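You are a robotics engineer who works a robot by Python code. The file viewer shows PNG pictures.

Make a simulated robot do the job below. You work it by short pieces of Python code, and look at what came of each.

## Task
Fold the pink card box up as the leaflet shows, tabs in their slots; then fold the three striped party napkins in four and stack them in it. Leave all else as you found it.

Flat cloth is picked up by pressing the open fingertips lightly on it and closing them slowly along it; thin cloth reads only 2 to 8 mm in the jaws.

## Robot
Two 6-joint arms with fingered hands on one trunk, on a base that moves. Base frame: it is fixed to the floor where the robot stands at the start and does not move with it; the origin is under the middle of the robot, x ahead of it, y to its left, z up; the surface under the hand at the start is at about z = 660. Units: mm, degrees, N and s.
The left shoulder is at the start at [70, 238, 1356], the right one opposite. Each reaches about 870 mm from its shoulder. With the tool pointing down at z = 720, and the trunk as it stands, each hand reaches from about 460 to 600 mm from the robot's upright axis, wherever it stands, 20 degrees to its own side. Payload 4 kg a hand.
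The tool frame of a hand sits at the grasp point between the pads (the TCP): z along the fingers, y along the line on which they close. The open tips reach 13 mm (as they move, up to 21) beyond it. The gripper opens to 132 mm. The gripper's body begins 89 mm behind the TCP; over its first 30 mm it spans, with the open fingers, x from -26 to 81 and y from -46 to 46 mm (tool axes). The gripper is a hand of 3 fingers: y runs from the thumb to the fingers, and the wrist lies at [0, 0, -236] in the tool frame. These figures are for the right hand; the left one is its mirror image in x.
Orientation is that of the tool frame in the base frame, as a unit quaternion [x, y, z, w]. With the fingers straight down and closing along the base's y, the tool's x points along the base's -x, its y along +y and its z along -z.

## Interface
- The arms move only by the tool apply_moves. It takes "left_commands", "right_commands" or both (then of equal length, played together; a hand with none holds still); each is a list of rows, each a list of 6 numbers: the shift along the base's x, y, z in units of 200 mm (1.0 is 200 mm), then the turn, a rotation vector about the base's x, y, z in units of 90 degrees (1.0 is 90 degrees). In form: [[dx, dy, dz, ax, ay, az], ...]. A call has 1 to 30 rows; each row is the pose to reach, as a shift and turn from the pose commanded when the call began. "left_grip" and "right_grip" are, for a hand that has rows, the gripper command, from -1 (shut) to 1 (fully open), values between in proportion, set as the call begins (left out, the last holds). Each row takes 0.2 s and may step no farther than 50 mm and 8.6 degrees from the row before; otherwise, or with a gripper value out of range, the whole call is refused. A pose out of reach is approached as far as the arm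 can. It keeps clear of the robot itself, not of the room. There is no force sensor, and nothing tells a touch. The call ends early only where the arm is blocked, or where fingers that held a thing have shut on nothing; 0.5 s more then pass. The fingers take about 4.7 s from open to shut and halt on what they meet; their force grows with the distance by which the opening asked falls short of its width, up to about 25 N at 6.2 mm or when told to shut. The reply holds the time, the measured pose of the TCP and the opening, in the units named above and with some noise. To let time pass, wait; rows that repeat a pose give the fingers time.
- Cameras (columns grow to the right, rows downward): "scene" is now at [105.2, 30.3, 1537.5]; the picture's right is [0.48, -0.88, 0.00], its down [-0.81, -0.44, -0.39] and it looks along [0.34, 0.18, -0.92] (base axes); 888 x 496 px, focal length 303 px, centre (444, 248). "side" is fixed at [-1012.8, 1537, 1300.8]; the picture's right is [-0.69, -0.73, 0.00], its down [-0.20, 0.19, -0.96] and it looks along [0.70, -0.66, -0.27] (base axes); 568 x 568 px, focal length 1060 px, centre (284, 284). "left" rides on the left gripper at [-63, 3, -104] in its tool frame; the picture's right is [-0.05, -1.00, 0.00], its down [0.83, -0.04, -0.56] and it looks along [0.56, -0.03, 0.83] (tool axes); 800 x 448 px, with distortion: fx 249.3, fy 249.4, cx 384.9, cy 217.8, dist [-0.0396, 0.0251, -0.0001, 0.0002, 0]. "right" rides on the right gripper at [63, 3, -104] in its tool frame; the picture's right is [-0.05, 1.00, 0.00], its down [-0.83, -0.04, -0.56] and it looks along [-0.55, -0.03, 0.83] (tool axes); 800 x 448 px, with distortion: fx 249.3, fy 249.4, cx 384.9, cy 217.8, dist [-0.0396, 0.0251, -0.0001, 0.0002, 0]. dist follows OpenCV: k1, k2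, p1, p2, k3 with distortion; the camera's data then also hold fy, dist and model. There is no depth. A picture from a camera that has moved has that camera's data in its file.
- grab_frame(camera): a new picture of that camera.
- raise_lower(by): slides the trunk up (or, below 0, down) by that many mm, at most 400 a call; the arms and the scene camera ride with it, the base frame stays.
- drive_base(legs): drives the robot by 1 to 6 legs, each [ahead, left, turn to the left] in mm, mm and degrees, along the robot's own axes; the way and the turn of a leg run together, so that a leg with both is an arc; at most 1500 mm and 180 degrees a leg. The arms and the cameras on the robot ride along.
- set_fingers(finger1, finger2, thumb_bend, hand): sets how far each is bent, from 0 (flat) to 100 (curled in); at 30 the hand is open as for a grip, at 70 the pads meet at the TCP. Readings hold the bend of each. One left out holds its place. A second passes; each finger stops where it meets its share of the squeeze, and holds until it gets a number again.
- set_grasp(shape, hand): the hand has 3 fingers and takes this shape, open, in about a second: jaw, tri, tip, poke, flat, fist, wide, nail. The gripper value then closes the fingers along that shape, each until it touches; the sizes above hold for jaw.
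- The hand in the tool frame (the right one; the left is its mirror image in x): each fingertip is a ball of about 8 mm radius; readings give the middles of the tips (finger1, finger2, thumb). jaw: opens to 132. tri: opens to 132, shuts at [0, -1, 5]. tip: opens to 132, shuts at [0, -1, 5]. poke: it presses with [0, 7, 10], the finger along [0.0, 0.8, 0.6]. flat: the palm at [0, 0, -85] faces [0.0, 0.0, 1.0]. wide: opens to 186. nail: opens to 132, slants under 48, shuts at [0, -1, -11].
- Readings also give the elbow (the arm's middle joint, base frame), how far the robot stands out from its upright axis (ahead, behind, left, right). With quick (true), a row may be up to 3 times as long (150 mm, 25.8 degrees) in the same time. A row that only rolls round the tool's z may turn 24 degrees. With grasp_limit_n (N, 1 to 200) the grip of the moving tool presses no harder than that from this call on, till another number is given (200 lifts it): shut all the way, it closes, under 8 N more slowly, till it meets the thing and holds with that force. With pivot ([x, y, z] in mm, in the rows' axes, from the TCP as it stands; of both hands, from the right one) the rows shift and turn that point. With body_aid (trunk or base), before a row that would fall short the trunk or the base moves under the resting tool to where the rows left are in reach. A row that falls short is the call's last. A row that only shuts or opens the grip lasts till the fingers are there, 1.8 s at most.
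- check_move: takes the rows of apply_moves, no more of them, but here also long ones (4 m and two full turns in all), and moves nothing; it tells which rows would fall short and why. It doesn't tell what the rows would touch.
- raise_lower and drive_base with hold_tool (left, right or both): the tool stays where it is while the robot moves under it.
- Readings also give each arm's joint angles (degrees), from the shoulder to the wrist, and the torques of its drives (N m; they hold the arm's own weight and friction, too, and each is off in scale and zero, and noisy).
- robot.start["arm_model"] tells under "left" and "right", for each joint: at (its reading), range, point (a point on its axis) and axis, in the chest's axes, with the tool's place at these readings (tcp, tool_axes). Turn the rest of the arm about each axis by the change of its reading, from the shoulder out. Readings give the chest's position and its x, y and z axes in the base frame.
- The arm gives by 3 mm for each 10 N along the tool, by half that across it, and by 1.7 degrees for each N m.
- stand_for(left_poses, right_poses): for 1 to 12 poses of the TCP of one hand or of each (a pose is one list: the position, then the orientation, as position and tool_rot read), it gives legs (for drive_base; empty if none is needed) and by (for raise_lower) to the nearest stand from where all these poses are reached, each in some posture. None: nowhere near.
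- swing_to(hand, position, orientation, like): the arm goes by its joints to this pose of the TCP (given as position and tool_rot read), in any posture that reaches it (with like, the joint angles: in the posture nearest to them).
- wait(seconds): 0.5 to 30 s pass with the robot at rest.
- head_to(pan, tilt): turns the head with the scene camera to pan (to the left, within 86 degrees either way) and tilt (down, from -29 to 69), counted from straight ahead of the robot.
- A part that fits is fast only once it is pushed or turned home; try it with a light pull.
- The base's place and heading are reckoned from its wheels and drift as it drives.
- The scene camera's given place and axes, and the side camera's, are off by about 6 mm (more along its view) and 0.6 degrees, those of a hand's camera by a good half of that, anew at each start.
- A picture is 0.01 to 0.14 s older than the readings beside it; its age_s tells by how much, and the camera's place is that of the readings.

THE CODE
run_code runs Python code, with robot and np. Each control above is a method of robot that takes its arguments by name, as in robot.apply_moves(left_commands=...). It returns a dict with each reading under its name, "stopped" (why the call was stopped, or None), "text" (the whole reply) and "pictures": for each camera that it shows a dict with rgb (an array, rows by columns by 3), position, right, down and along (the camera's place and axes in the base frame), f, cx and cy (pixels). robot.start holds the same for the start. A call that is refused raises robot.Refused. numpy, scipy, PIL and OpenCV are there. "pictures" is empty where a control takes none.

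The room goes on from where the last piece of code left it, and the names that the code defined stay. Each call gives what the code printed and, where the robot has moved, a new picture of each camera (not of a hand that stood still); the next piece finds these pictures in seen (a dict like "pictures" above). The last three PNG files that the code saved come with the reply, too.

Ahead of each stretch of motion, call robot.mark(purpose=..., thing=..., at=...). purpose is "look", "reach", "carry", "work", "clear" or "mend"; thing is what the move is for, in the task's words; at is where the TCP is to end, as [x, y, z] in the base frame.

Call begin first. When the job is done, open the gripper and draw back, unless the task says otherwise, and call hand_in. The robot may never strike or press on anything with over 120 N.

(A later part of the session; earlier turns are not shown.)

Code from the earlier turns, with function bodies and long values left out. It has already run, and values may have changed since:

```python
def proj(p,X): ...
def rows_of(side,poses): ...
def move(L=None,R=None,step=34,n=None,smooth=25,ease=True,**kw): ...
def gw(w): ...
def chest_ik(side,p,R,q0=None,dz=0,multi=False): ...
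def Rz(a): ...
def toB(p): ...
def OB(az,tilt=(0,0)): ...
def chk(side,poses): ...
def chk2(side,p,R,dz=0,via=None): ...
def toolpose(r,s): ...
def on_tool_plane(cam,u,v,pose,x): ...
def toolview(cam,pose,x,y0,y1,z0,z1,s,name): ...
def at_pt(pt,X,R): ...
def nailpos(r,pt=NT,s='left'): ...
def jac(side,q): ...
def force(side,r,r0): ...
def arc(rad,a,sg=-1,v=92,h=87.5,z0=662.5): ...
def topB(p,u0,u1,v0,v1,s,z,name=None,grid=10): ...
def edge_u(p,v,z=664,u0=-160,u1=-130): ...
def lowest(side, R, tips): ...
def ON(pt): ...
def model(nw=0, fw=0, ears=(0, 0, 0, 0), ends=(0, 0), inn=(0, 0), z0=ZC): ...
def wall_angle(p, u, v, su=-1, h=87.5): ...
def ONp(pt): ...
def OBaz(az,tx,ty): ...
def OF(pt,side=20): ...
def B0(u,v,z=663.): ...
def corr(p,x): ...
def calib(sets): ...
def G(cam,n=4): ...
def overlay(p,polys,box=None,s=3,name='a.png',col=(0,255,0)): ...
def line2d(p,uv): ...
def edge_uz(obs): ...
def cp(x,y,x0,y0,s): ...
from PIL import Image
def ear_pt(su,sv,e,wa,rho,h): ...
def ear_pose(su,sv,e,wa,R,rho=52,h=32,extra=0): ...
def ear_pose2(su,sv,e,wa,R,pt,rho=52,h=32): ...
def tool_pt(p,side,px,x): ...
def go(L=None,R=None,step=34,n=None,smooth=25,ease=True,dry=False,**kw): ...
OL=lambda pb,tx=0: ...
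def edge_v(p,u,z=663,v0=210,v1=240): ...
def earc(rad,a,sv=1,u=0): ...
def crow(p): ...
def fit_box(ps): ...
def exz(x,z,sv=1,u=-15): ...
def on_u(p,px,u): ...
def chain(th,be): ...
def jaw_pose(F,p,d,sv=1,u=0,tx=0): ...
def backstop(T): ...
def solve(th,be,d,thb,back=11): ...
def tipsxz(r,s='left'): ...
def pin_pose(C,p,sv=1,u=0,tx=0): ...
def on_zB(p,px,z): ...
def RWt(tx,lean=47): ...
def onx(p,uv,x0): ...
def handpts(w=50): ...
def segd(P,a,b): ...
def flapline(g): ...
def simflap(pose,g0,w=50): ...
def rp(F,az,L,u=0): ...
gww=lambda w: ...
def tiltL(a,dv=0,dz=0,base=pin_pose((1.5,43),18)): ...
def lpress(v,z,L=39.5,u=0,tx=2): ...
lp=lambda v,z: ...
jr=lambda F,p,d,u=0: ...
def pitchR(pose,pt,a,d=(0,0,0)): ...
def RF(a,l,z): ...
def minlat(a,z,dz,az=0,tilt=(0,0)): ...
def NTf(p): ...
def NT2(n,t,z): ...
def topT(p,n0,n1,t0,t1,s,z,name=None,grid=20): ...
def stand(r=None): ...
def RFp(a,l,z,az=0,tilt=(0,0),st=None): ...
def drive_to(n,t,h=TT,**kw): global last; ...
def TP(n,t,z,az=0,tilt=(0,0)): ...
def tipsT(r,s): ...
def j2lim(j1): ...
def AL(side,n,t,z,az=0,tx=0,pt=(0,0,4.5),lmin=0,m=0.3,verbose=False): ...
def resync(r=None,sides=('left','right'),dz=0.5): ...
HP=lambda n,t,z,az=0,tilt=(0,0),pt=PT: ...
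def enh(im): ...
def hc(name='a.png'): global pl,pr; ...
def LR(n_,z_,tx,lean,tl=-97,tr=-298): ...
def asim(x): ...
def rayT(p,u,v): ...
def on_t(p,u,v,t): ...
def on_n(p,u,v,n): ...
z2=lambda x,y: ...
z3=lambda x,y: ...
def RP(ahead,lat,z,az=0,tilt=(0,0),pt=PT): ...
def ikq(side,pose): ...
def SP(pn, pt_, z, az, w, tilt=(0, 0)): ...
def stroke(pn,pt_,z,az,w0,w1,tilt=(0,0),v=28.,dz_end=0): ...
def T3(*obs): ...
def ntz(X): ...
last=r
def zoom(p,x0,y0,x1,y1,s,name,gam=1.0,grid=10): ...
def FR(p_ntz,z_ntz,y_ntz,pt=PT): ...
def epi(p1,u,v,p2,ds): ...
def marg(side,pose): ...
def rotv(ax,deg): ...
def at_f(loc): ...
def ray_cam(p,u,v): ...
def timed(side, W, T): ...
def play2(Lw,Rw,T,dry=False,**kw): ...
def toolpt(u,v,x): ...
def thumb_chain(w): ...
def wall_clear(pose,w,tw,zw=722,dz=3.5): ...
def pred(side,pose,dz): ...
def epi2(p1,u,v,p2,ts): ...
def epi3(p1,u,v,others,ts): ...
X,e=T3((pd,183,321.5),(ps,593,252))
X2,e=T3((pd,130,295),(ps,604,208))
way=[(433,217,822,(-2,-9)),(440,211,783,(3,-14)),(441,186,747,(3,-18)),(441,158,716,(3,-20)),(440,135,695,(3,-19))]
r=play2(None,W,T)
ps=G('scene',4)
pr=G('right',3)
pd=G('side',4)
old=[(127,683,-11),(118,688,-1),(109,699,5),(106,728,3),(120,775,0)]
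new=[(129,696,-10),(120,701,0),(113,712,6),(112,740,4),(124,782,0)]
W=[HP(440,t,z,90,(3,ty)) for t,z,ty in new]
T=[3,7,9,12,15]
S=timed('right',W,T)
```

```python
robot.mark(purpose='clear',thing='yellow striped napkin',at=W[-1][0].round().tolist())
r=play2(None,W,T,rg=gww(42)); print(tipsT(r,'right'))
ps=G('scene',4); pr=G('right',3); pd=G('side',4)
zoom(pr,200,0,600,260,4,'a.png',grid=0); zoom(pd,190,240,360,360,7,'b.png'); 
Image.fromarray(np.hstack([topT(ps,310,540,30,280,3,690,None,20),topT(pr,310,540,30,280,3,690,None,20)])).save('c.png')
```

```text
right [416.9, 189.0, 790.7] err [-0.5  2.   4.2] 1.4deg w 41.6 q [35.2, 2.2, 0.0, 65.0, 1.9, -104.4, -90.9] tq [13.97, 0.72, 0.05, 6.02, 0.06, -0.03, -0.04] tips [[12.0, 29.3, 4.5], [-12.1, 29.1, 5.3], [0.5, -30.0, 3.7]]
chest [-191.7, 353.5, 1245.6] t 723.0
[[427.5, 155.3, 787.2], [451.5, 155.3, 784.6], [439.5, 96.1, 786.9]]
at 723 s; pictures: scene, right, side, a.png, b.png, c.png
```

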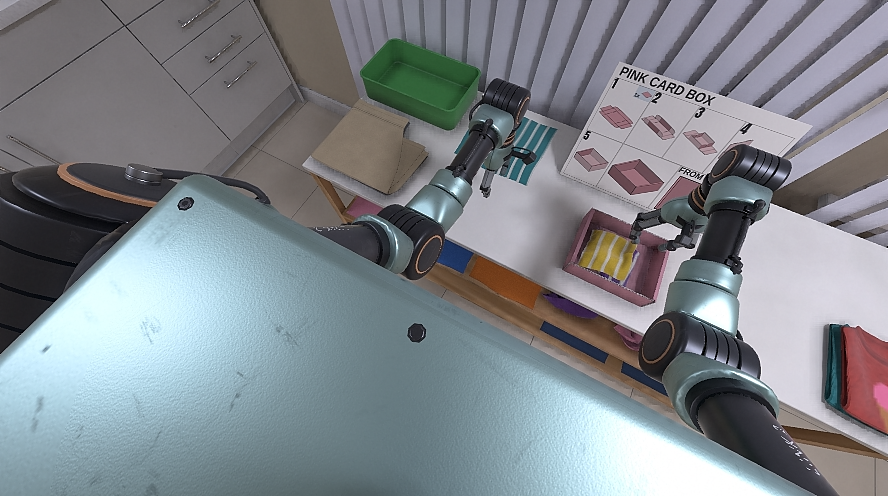

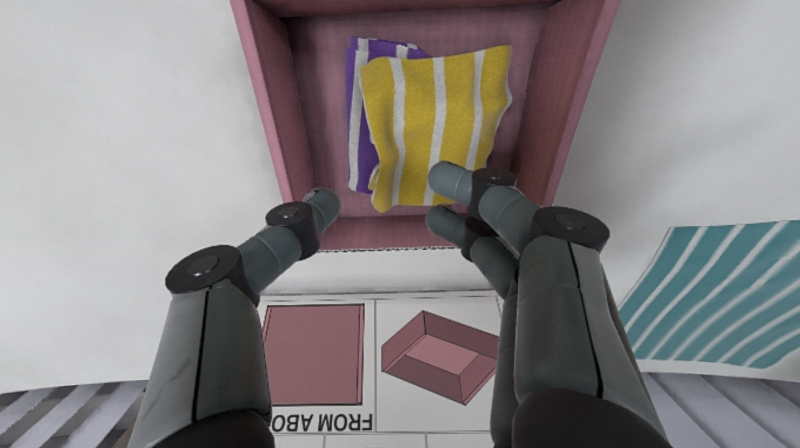

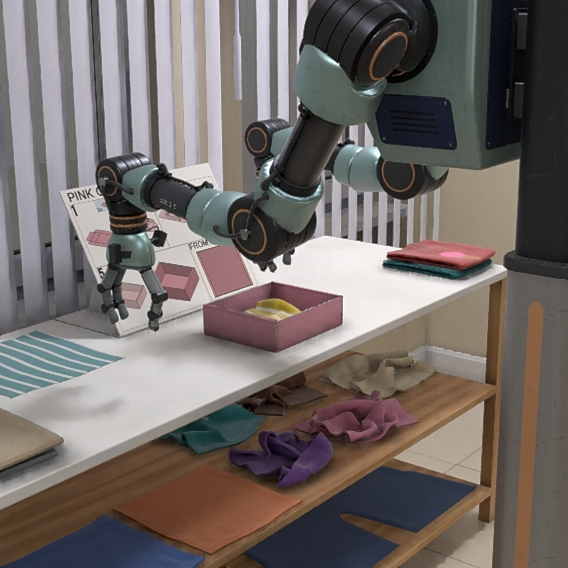

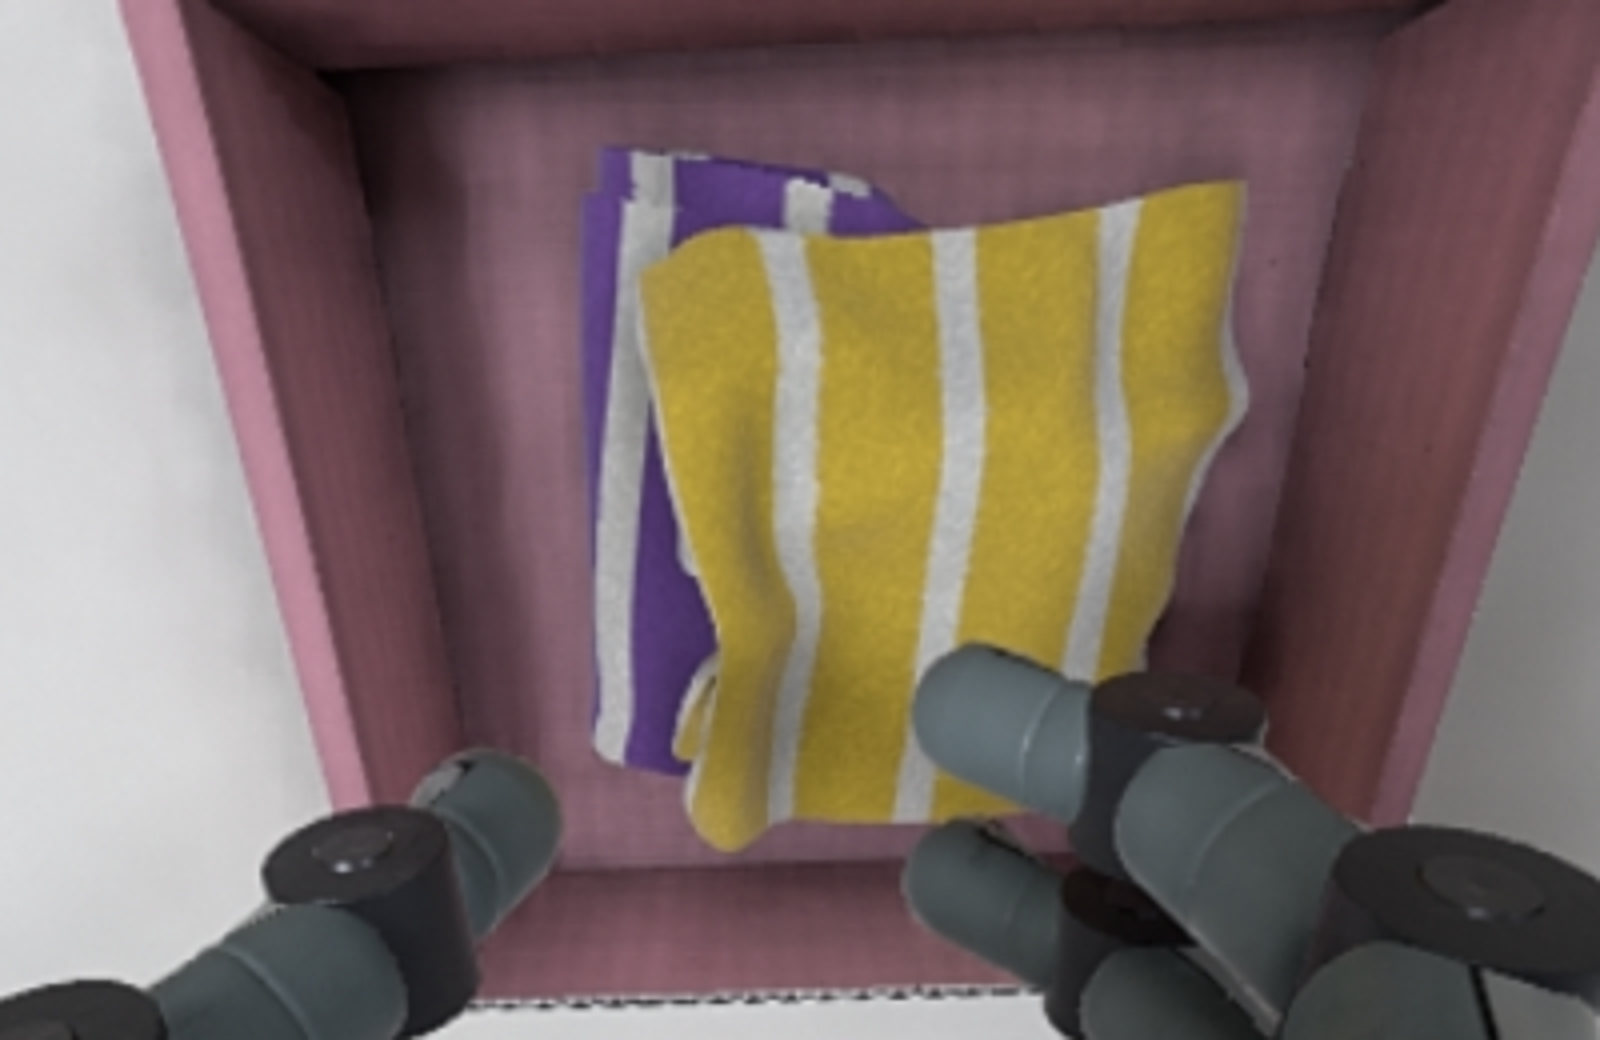

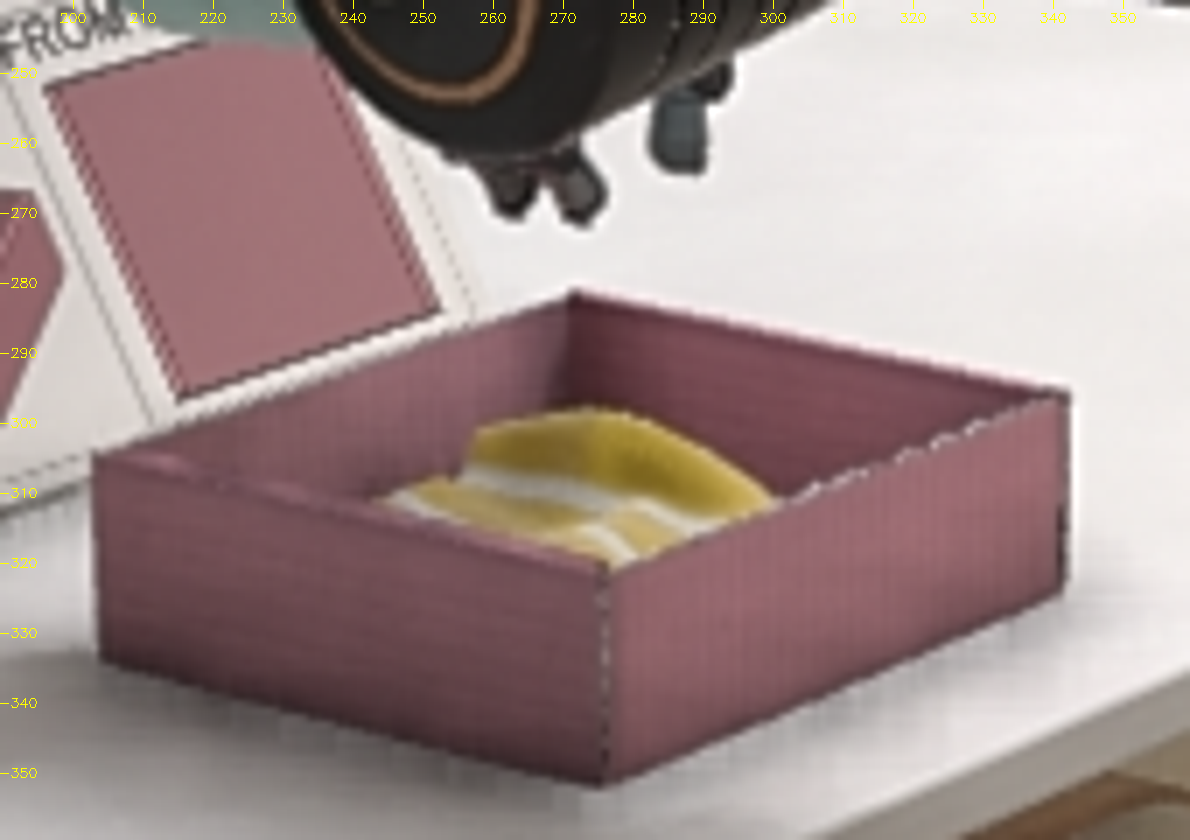

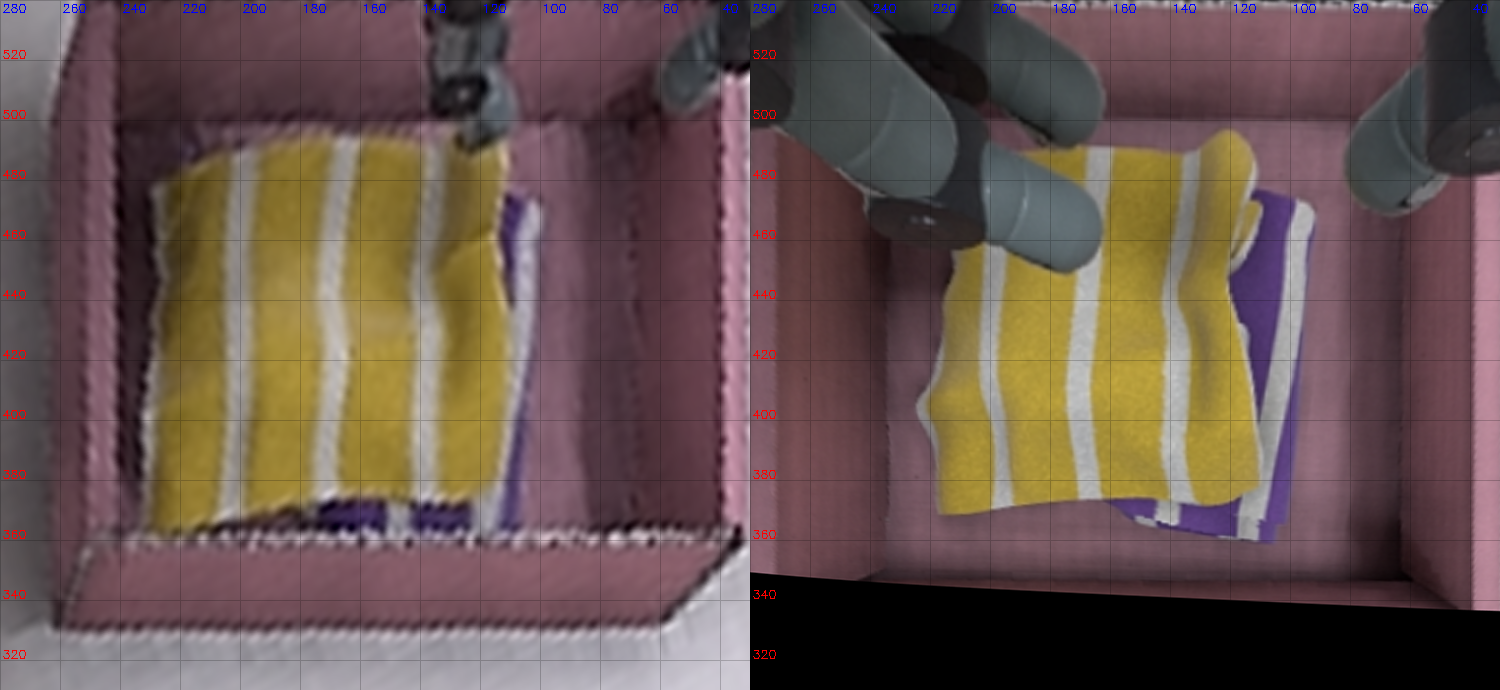

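```python
X,e=T3((pd,274,298),(pr,386,150)); print(ntz(X),np.round(e,1).tolist())
W=[HP(434,146,760,40,(1,-2)),HP(431,146,722,0,(0,-3)),HP(431,139,700,0,(0,-3)),HP(431,121,689,0,(0,-3)),HP(431,114,675,0,(0,-3))]
print([marg('right',w)[:2] for w in W])
T=[7,13,15,18,21]
play2(None,W,T,dry=True)
robot.mark(purpose='work',thing='yellow striped napkin: press its fold flat',at=W[-1][0].round().tolist())
r0=last
r=play2(None,W,T,rg=gww(44)); print(tipsT(r,'right'),force('right',r,r0))
pr=G('right',3); pd=G('side',4)
zoom(pr,150,0,650,300,3,'a.png',grid=0); zoom(pd,190,240,360,360,7,'b.png'); 
```

```text
[436.4 130.6 716.7] [[3.0, 0.6], [4.7, 6.5]]
[(0.0, 12.8), (0.0, 12.7), (0.0, 13.6), (0.0, 15.7), (0.0, 16.6)]
in reach
right [409.7, 177.4, 684.3] err [-0.1  1.9  4.8] 1.3deg w 43.5 q [30.8, 4.9, 0.0, 52.6, 8.4, -83.7, -3.4] tq [11.44, 1.63, 0.04, 5.65, -0.02, -0.08, -0.02] tips [[12.2, 29.3, 4.2], [-11.8, 29.5, 5.1], [-0.3, -30.6, 4.0]]
chest [-192.1, 353.6, 1245.7] t 727.6
[[460.5, 128.3, 681.0], [460.8, 104.4, 678.3], [400.6, 115.5, 680.3]] [1.1 1.2 2.8]
at 728 s; pictures: scene, right, side, a.png, b.png
```

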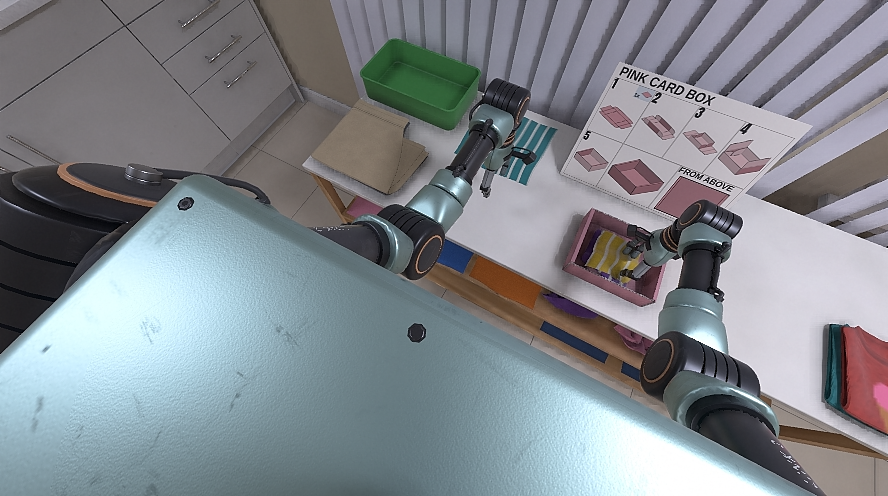

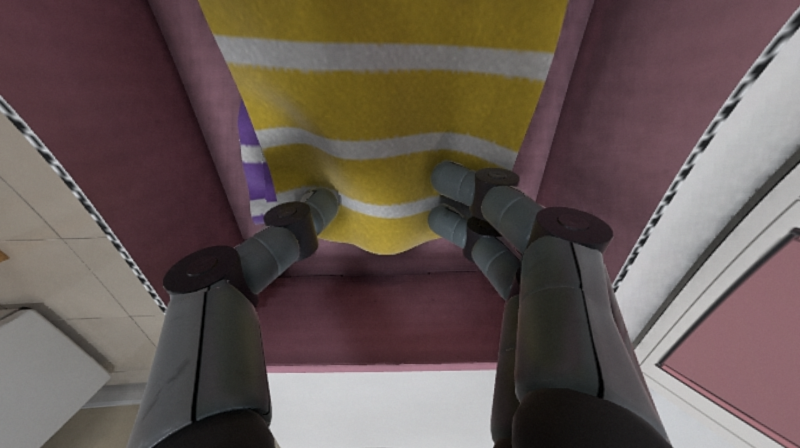

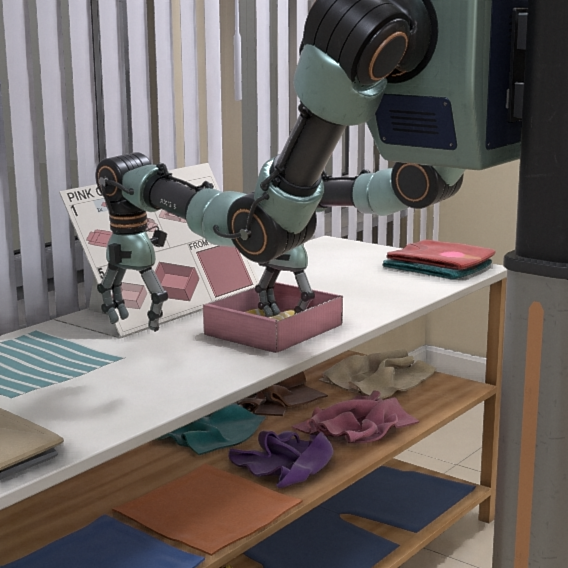

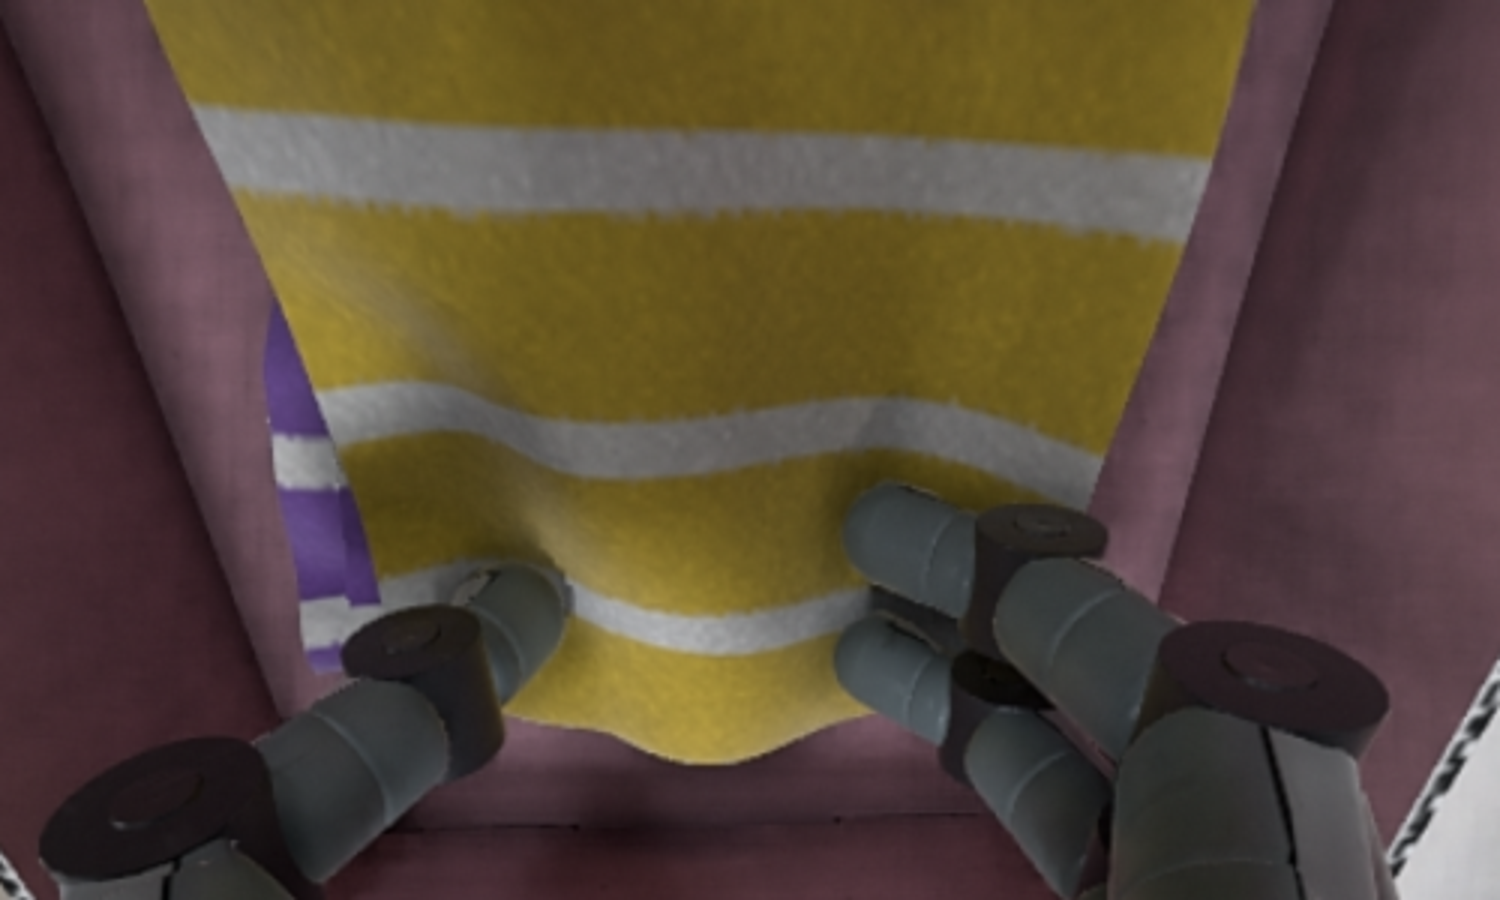

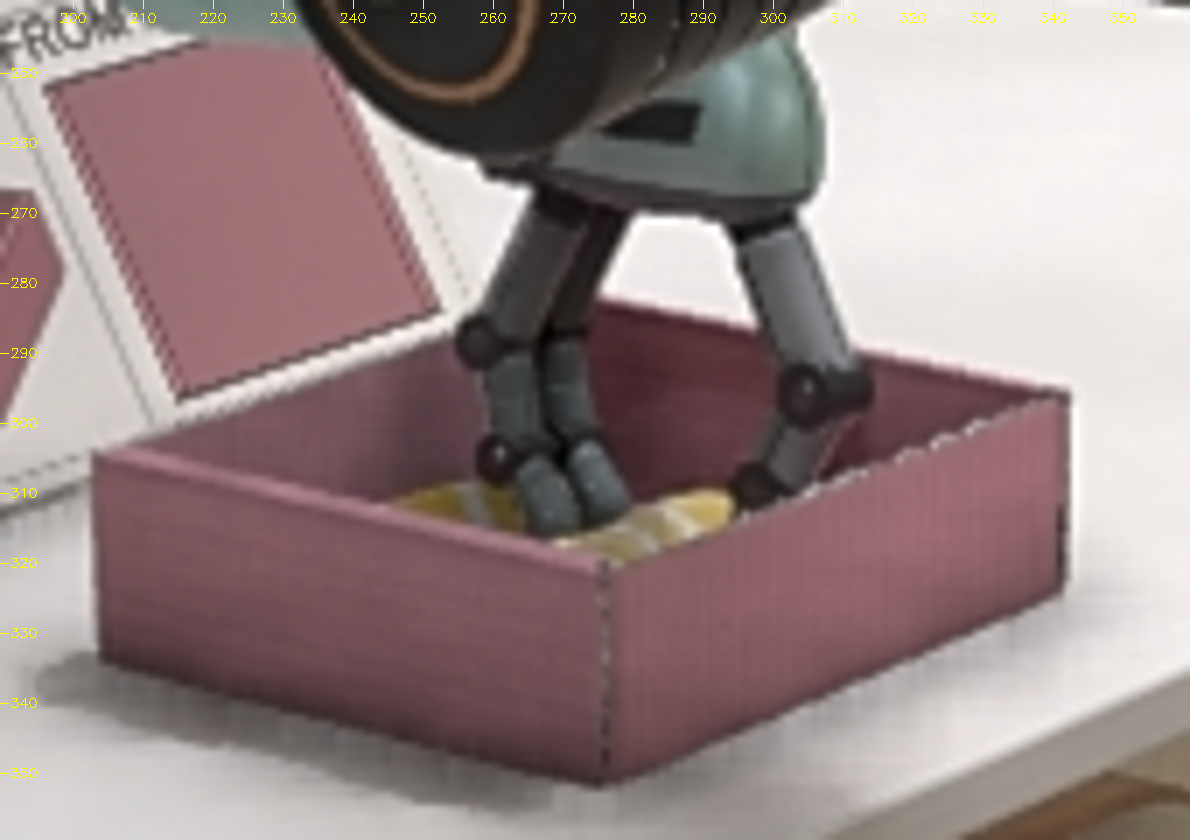

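```python
W=[HP(431,114,715,0,(0,-3)),HP(431,140,785,0,(0,-3))]
robot.mark(purpose='clear',thing='yellow striped napkin',at=W[-1][0].round().tolist())
r=play2(None,W,[3,7]); print(tipsT(r,'right'))
ps=G('scene',6); pr=G('right',3); pd=G('side',4)
zoom(pr,220,0,560,260,4,'a.png',grid=0); zoom(pd,190,240,360,360,7,'b.png'); 
Image.fromarray(np.hstack([topT(ps,310,540,30,280,3,682,None,20),topT(pr,310,540,30,280,3,682,None,20)])).save('c.png')
```

```text
right [406.1, 202.5, 793.5] err [0.1 1.3 4. ] 1.2deg w 44.0 q [30.0, 2.6, 0.0, 74.1, 6.6, -104.1, 0.4] tq [12.92, 1.03, -0.24, 5.9, 0.15, 0.04, -0.04] tips [[12.2, 29.3, 4.2], [-11.8, 29.5, 5.1], [-0.3, -30.6, 4.0]]
chest [-191.9, 353.6, 1245.6] t 730.0
[[460.6, 153.6, 790.1], [460.9, 129.8, 787.5], [400.7, 140.8, 789.5]]
at 730 s; pictures: scene, right, side, a.png, b.png, c.png
```

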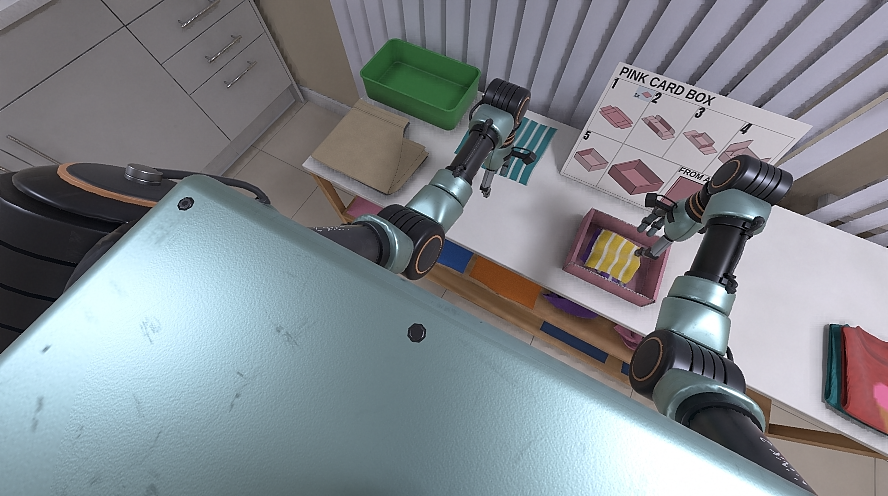

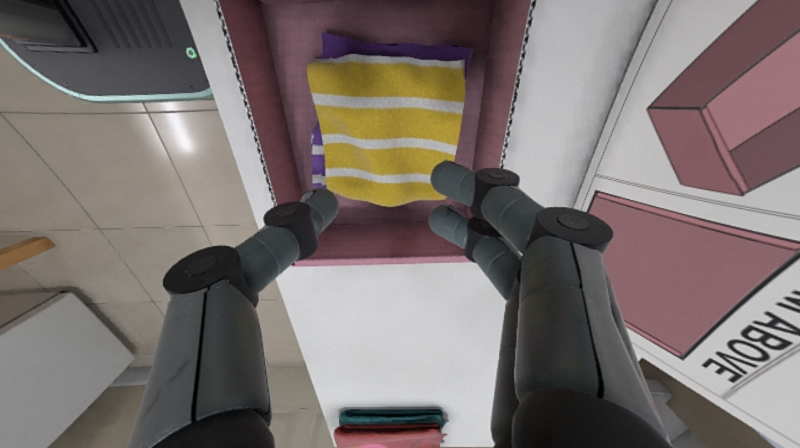

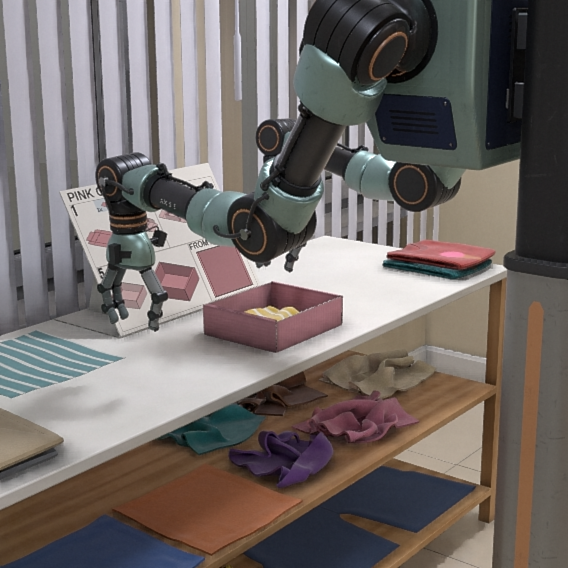

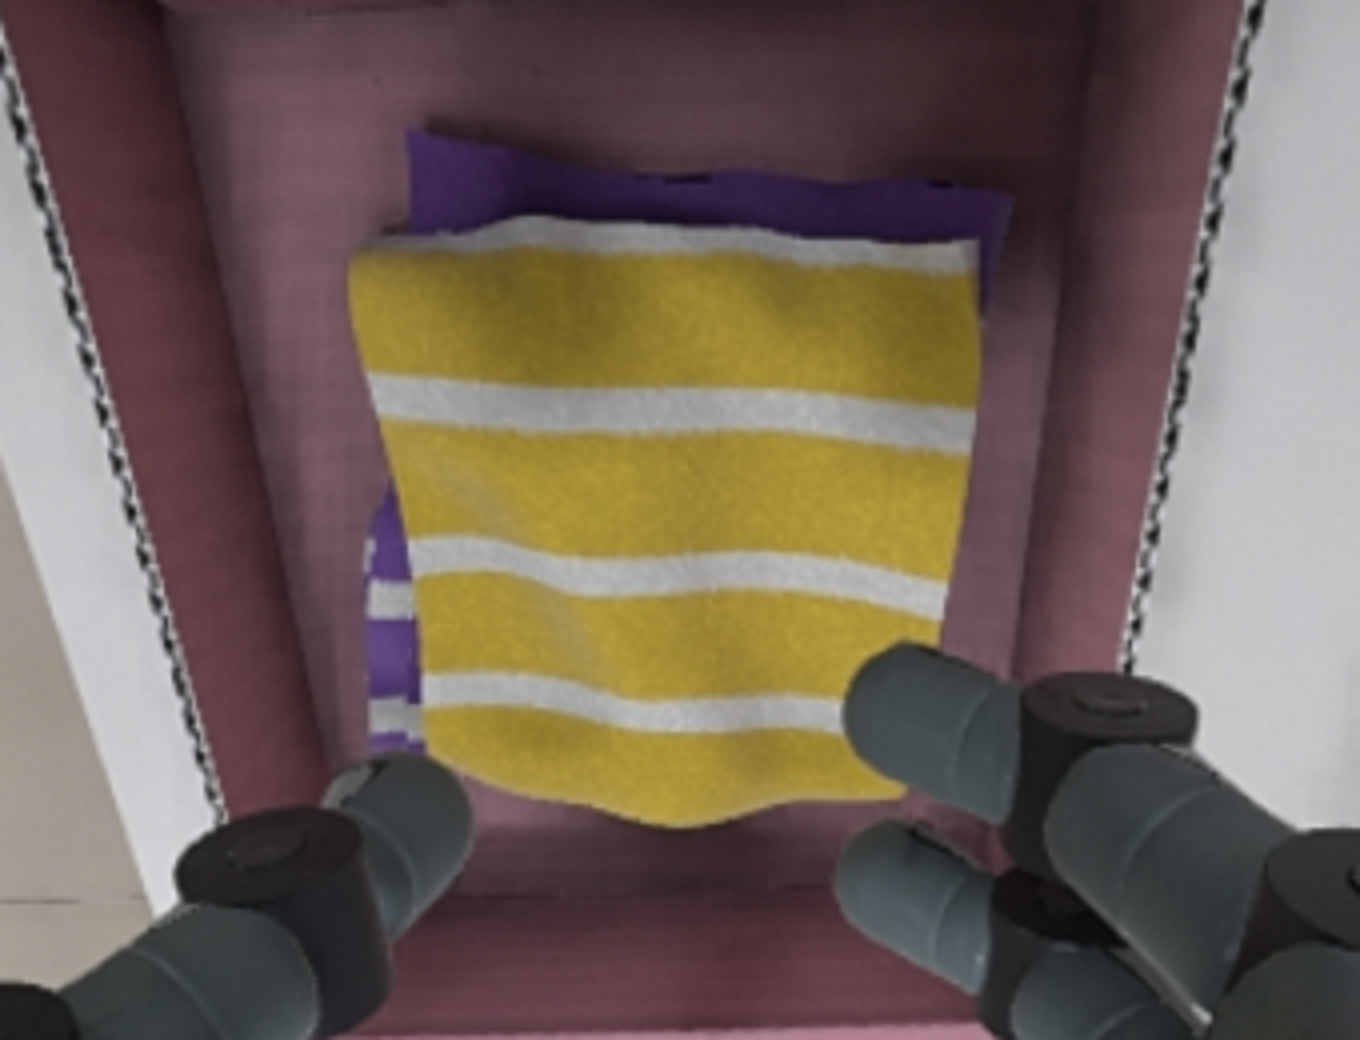

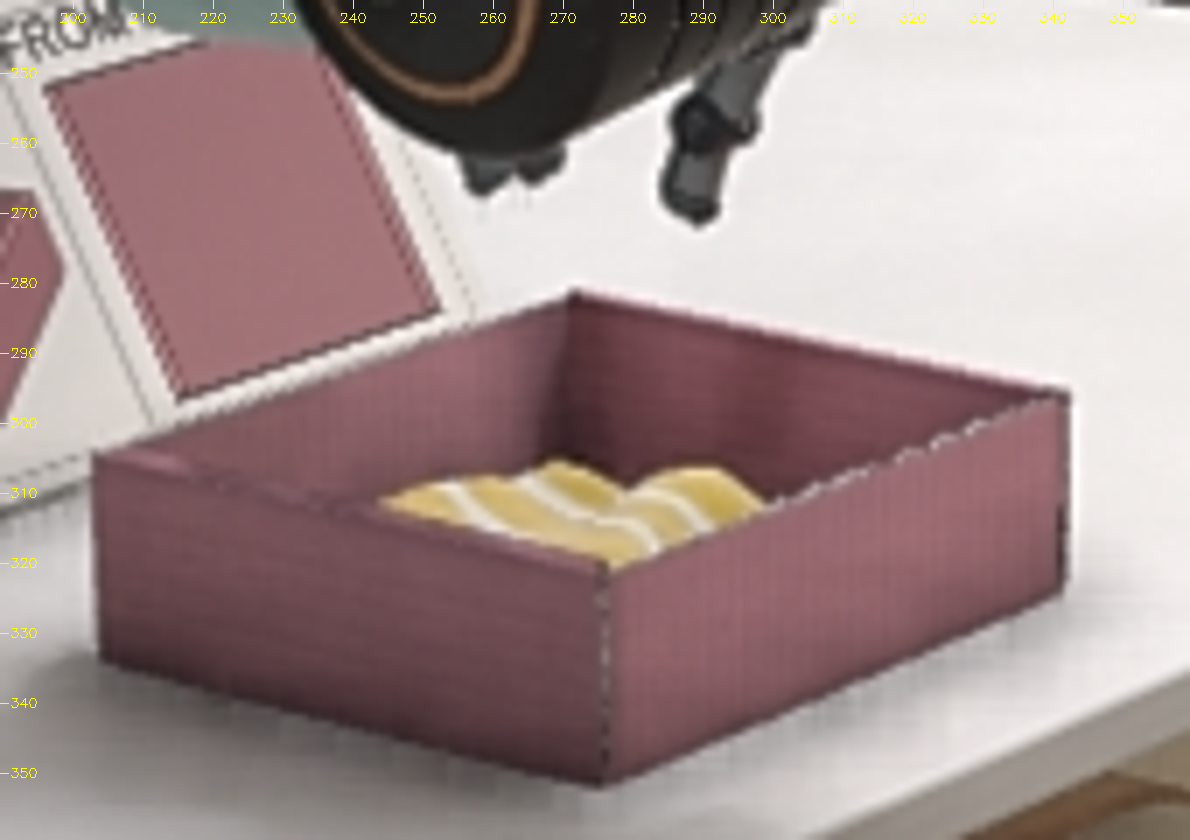

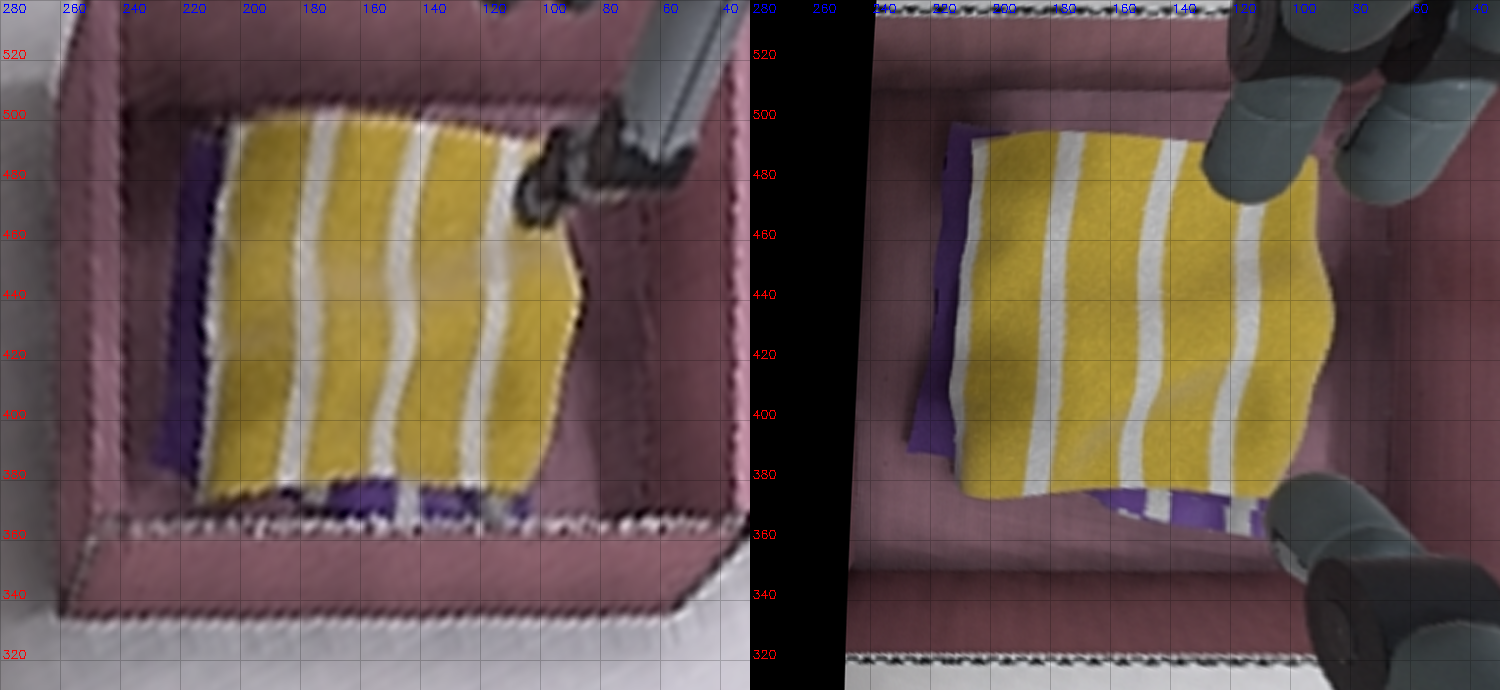

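```python
for dz in (0,-60,-100,-140,-180):
    row=[]
    for a,z,tx in ((650,668,0),(650,740,-2),(650,790,-8),(600,720,-5),(545,679,-5),(510,690,0)):
        res=None
        for L in range(0,40,1):
            e,q=chest_ik('right',*RP(a,-95,z,0,(tx,-L)),dz=dz,multi=True)
            if e<1 and q[1]>=j2lim(q[0])+0.5: res=(L,int(q[3]),int(q[5])); break
        row.append(res)
    print(dz,row)
Image.fromarray(topT(ps,500,830,400,720,3,662.5,None,20)).save('a.png')
print(last['robot stands out'] if 'robot stands out' in last else [k for k in last.keys()])
```

```text
0 [None, (6, 10, -67), (0, 48, -85), (8, 54, -81), (17, 64, -80), (19, 71, -88)]
-60 [None, (0, 36, -87), (1, 58, -95), (11, 66, -92), (19, 76, -90), (21, 82, -98)]
-100 [(2, 10, -73), (0, 45, -94), (3, 63, -101), (12, 71, -99), (21, 82, -97), (22, 88, -104)]
-140 [(0, 32, -87), (0, 50, -101), (4, 66, -106), (12, 76, -105), (21, 87, -103), (23, 92, -110)]
-180 [(0, 41, -95), (0, 54, -106), (4, 68, -111), (12, 79, -111), (22, 92, -109), (28, 96, -114)]
['stopped', 'text', 'clock', 'left_position', 'left_tool_rot', 'left_width', 'left_shape', 'left_bend', 'left_fingertips', 'left_joint angles', 'left_joint torques', 'left_elbow', 'right_position', 'right_tool_rot', 'right_width', 'right_shape', 'right_bend', 'right_fingertips', 'right_joint angles', 'right_joint torques', 'right_elbow', "right joints allow a turn about the tool's z of", 'trunk travel left (down, up)', 'robot x, y, heading', 'stands out', 'chest position', 'chest axes', 'head pan, tilt', 'pictures']
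at 730 s; pictures: a.png
```

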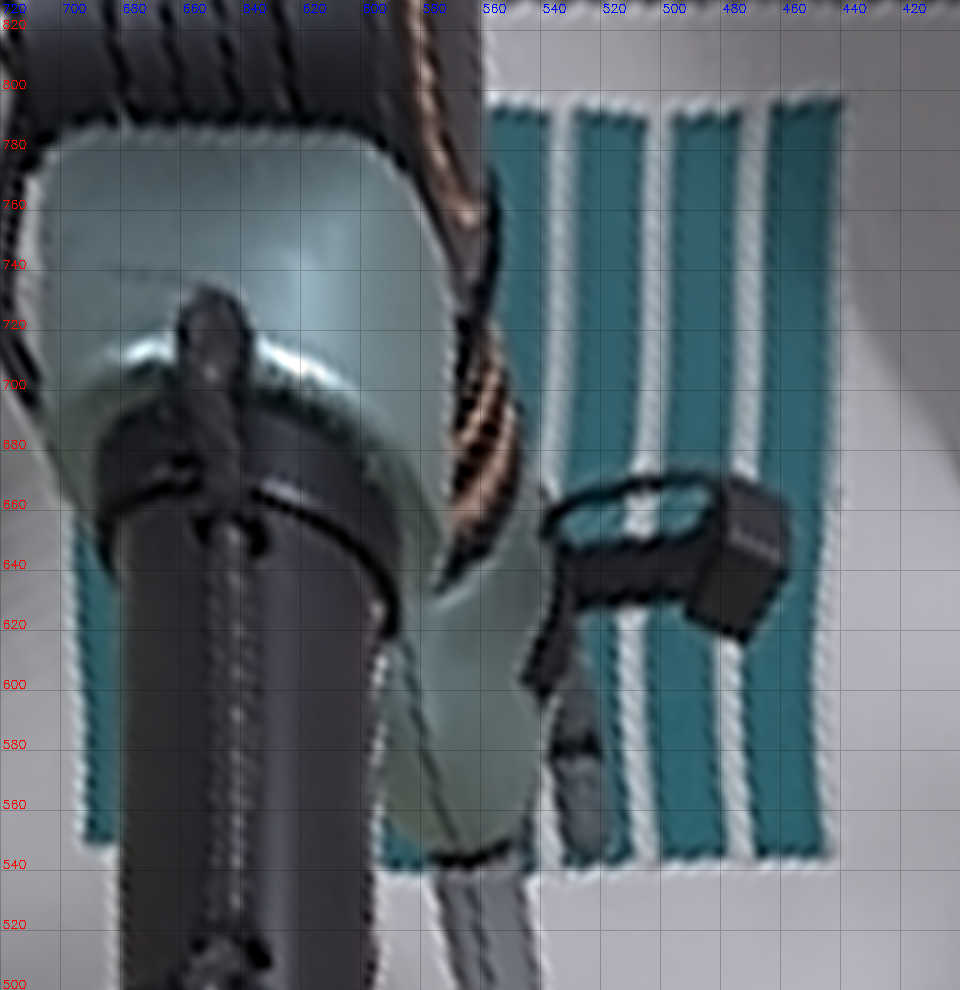

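```python
X,e=T3((ps,621.5,62.5),(pd,60,190)); print('leaflet top',ntz(X),np.round(e,1).tolist())
X2,e=T3((ps,560.5,174),(pd,120,337)); print('leaflet foot',ntz(X2),np.round(e,1).tolist()); print(last['stands out'],last['trunk travel left (down, up)'])
Lp=RP(648,95,878,0,(-2,1)); Rp=RP(648,-95,874,0,(-2,-1))
print(marg('left',Lp),marg('right',Rp))
go(L=[Lp],R=[Rp],dry=True)
```

```text
leaflet top [776.8 364.5 928.3] [[-0.1, 0.7], [-0.5, -0.6]]
leaflet foot [630.3 365.9 663.4] [[-0.0, 0.5], [-0.6, -0.4]]
[640.0, 270.0, 300.0, 300.0] [-692.0, 248.0]
(0.0, 2.0, [51.0, -15.0, 0.0, 52.0, -9.0, -102.0, 9.0]) (0.0, 1.6, [51.0, -15.0, 0.0, 51.0, -9.0, -101.0, 10.0])
in reach, 6 rows
at 730 s; pictures: scene, side
```

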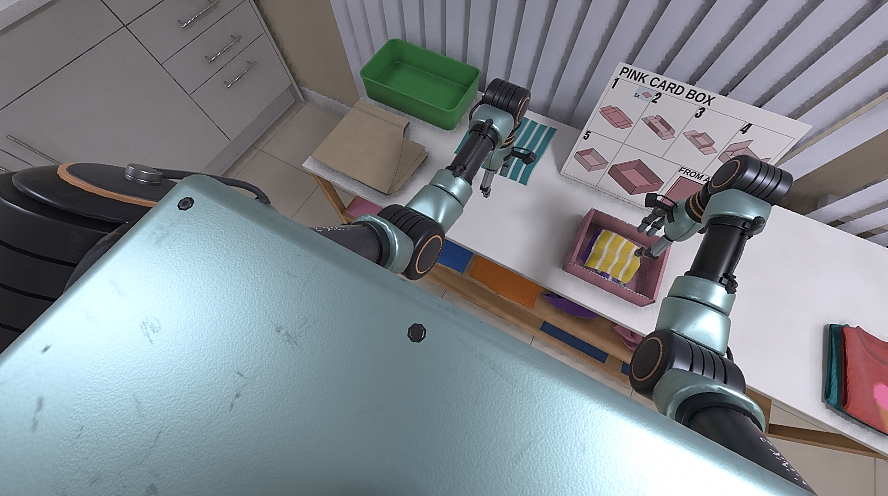

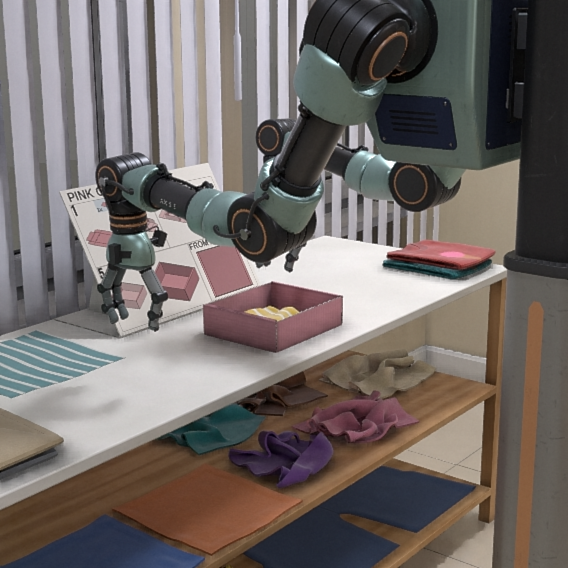

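```python
ps=G('scene',4); pd=G('side',4)
zoom(ps,420,240,740,450,4,'a.png',0.7,20); zoom(pd,280,330,520,568,4,'b.png',0.8,20)
def nz_line(p,u,v):
    o,d=rayT(p,u,v); return o[[0,2]],d[[0,2]]
def nz(a,b):
    o1,d1=nz_line(*a); o2,d2=nz_line(*b); s=np.linalg.solve(np.stack([d1,-d2],1),o2-o1); return (o1+s[0]*d1).round()
for z in (100,150,200,250,300,400,450):
    print(z,[ (n,proj(ps,NT2(n,200,z)).round().tolist(),proj(pd,NT2(n,-200,z)).round().tolist()) for n in (283,310)])
```

```text
100 [(283, [522.0, 329.0], [423.0, 540.0]), (310, [525.0, 324.0], [413.0, 537.0])]
150 [(283, [525.0, 328.0], [424.0, 520.0]), (310, [528.0, 322.0], [414.0, 517.0])]
200 [(283, [528.0, 326.0], [425.0, 500.0]), (310, [531.0, 320.0], [414.0, 496.0])]
250 [(283, [532.0, 324.0], [425.0, 479.0]), (310, [534.0, 318.0], [415.0, 476.0])]
300 [(283, [535.0, 322.0], [426.0, 458.0]), (310, [538.0, 315.0], [416.0, 455.0])]
400 [(283, [543.0, 317.0], [428.0, 416.0]), (310, [546.0, 310.0], [417.0, 413.0])]
450 [(283, [548.0, 314.0], [428.0, 394.0]), (310, [551.0, 307.0], [418.0, 392.0])]
at 730 s; pictures: a.png, b.png
```

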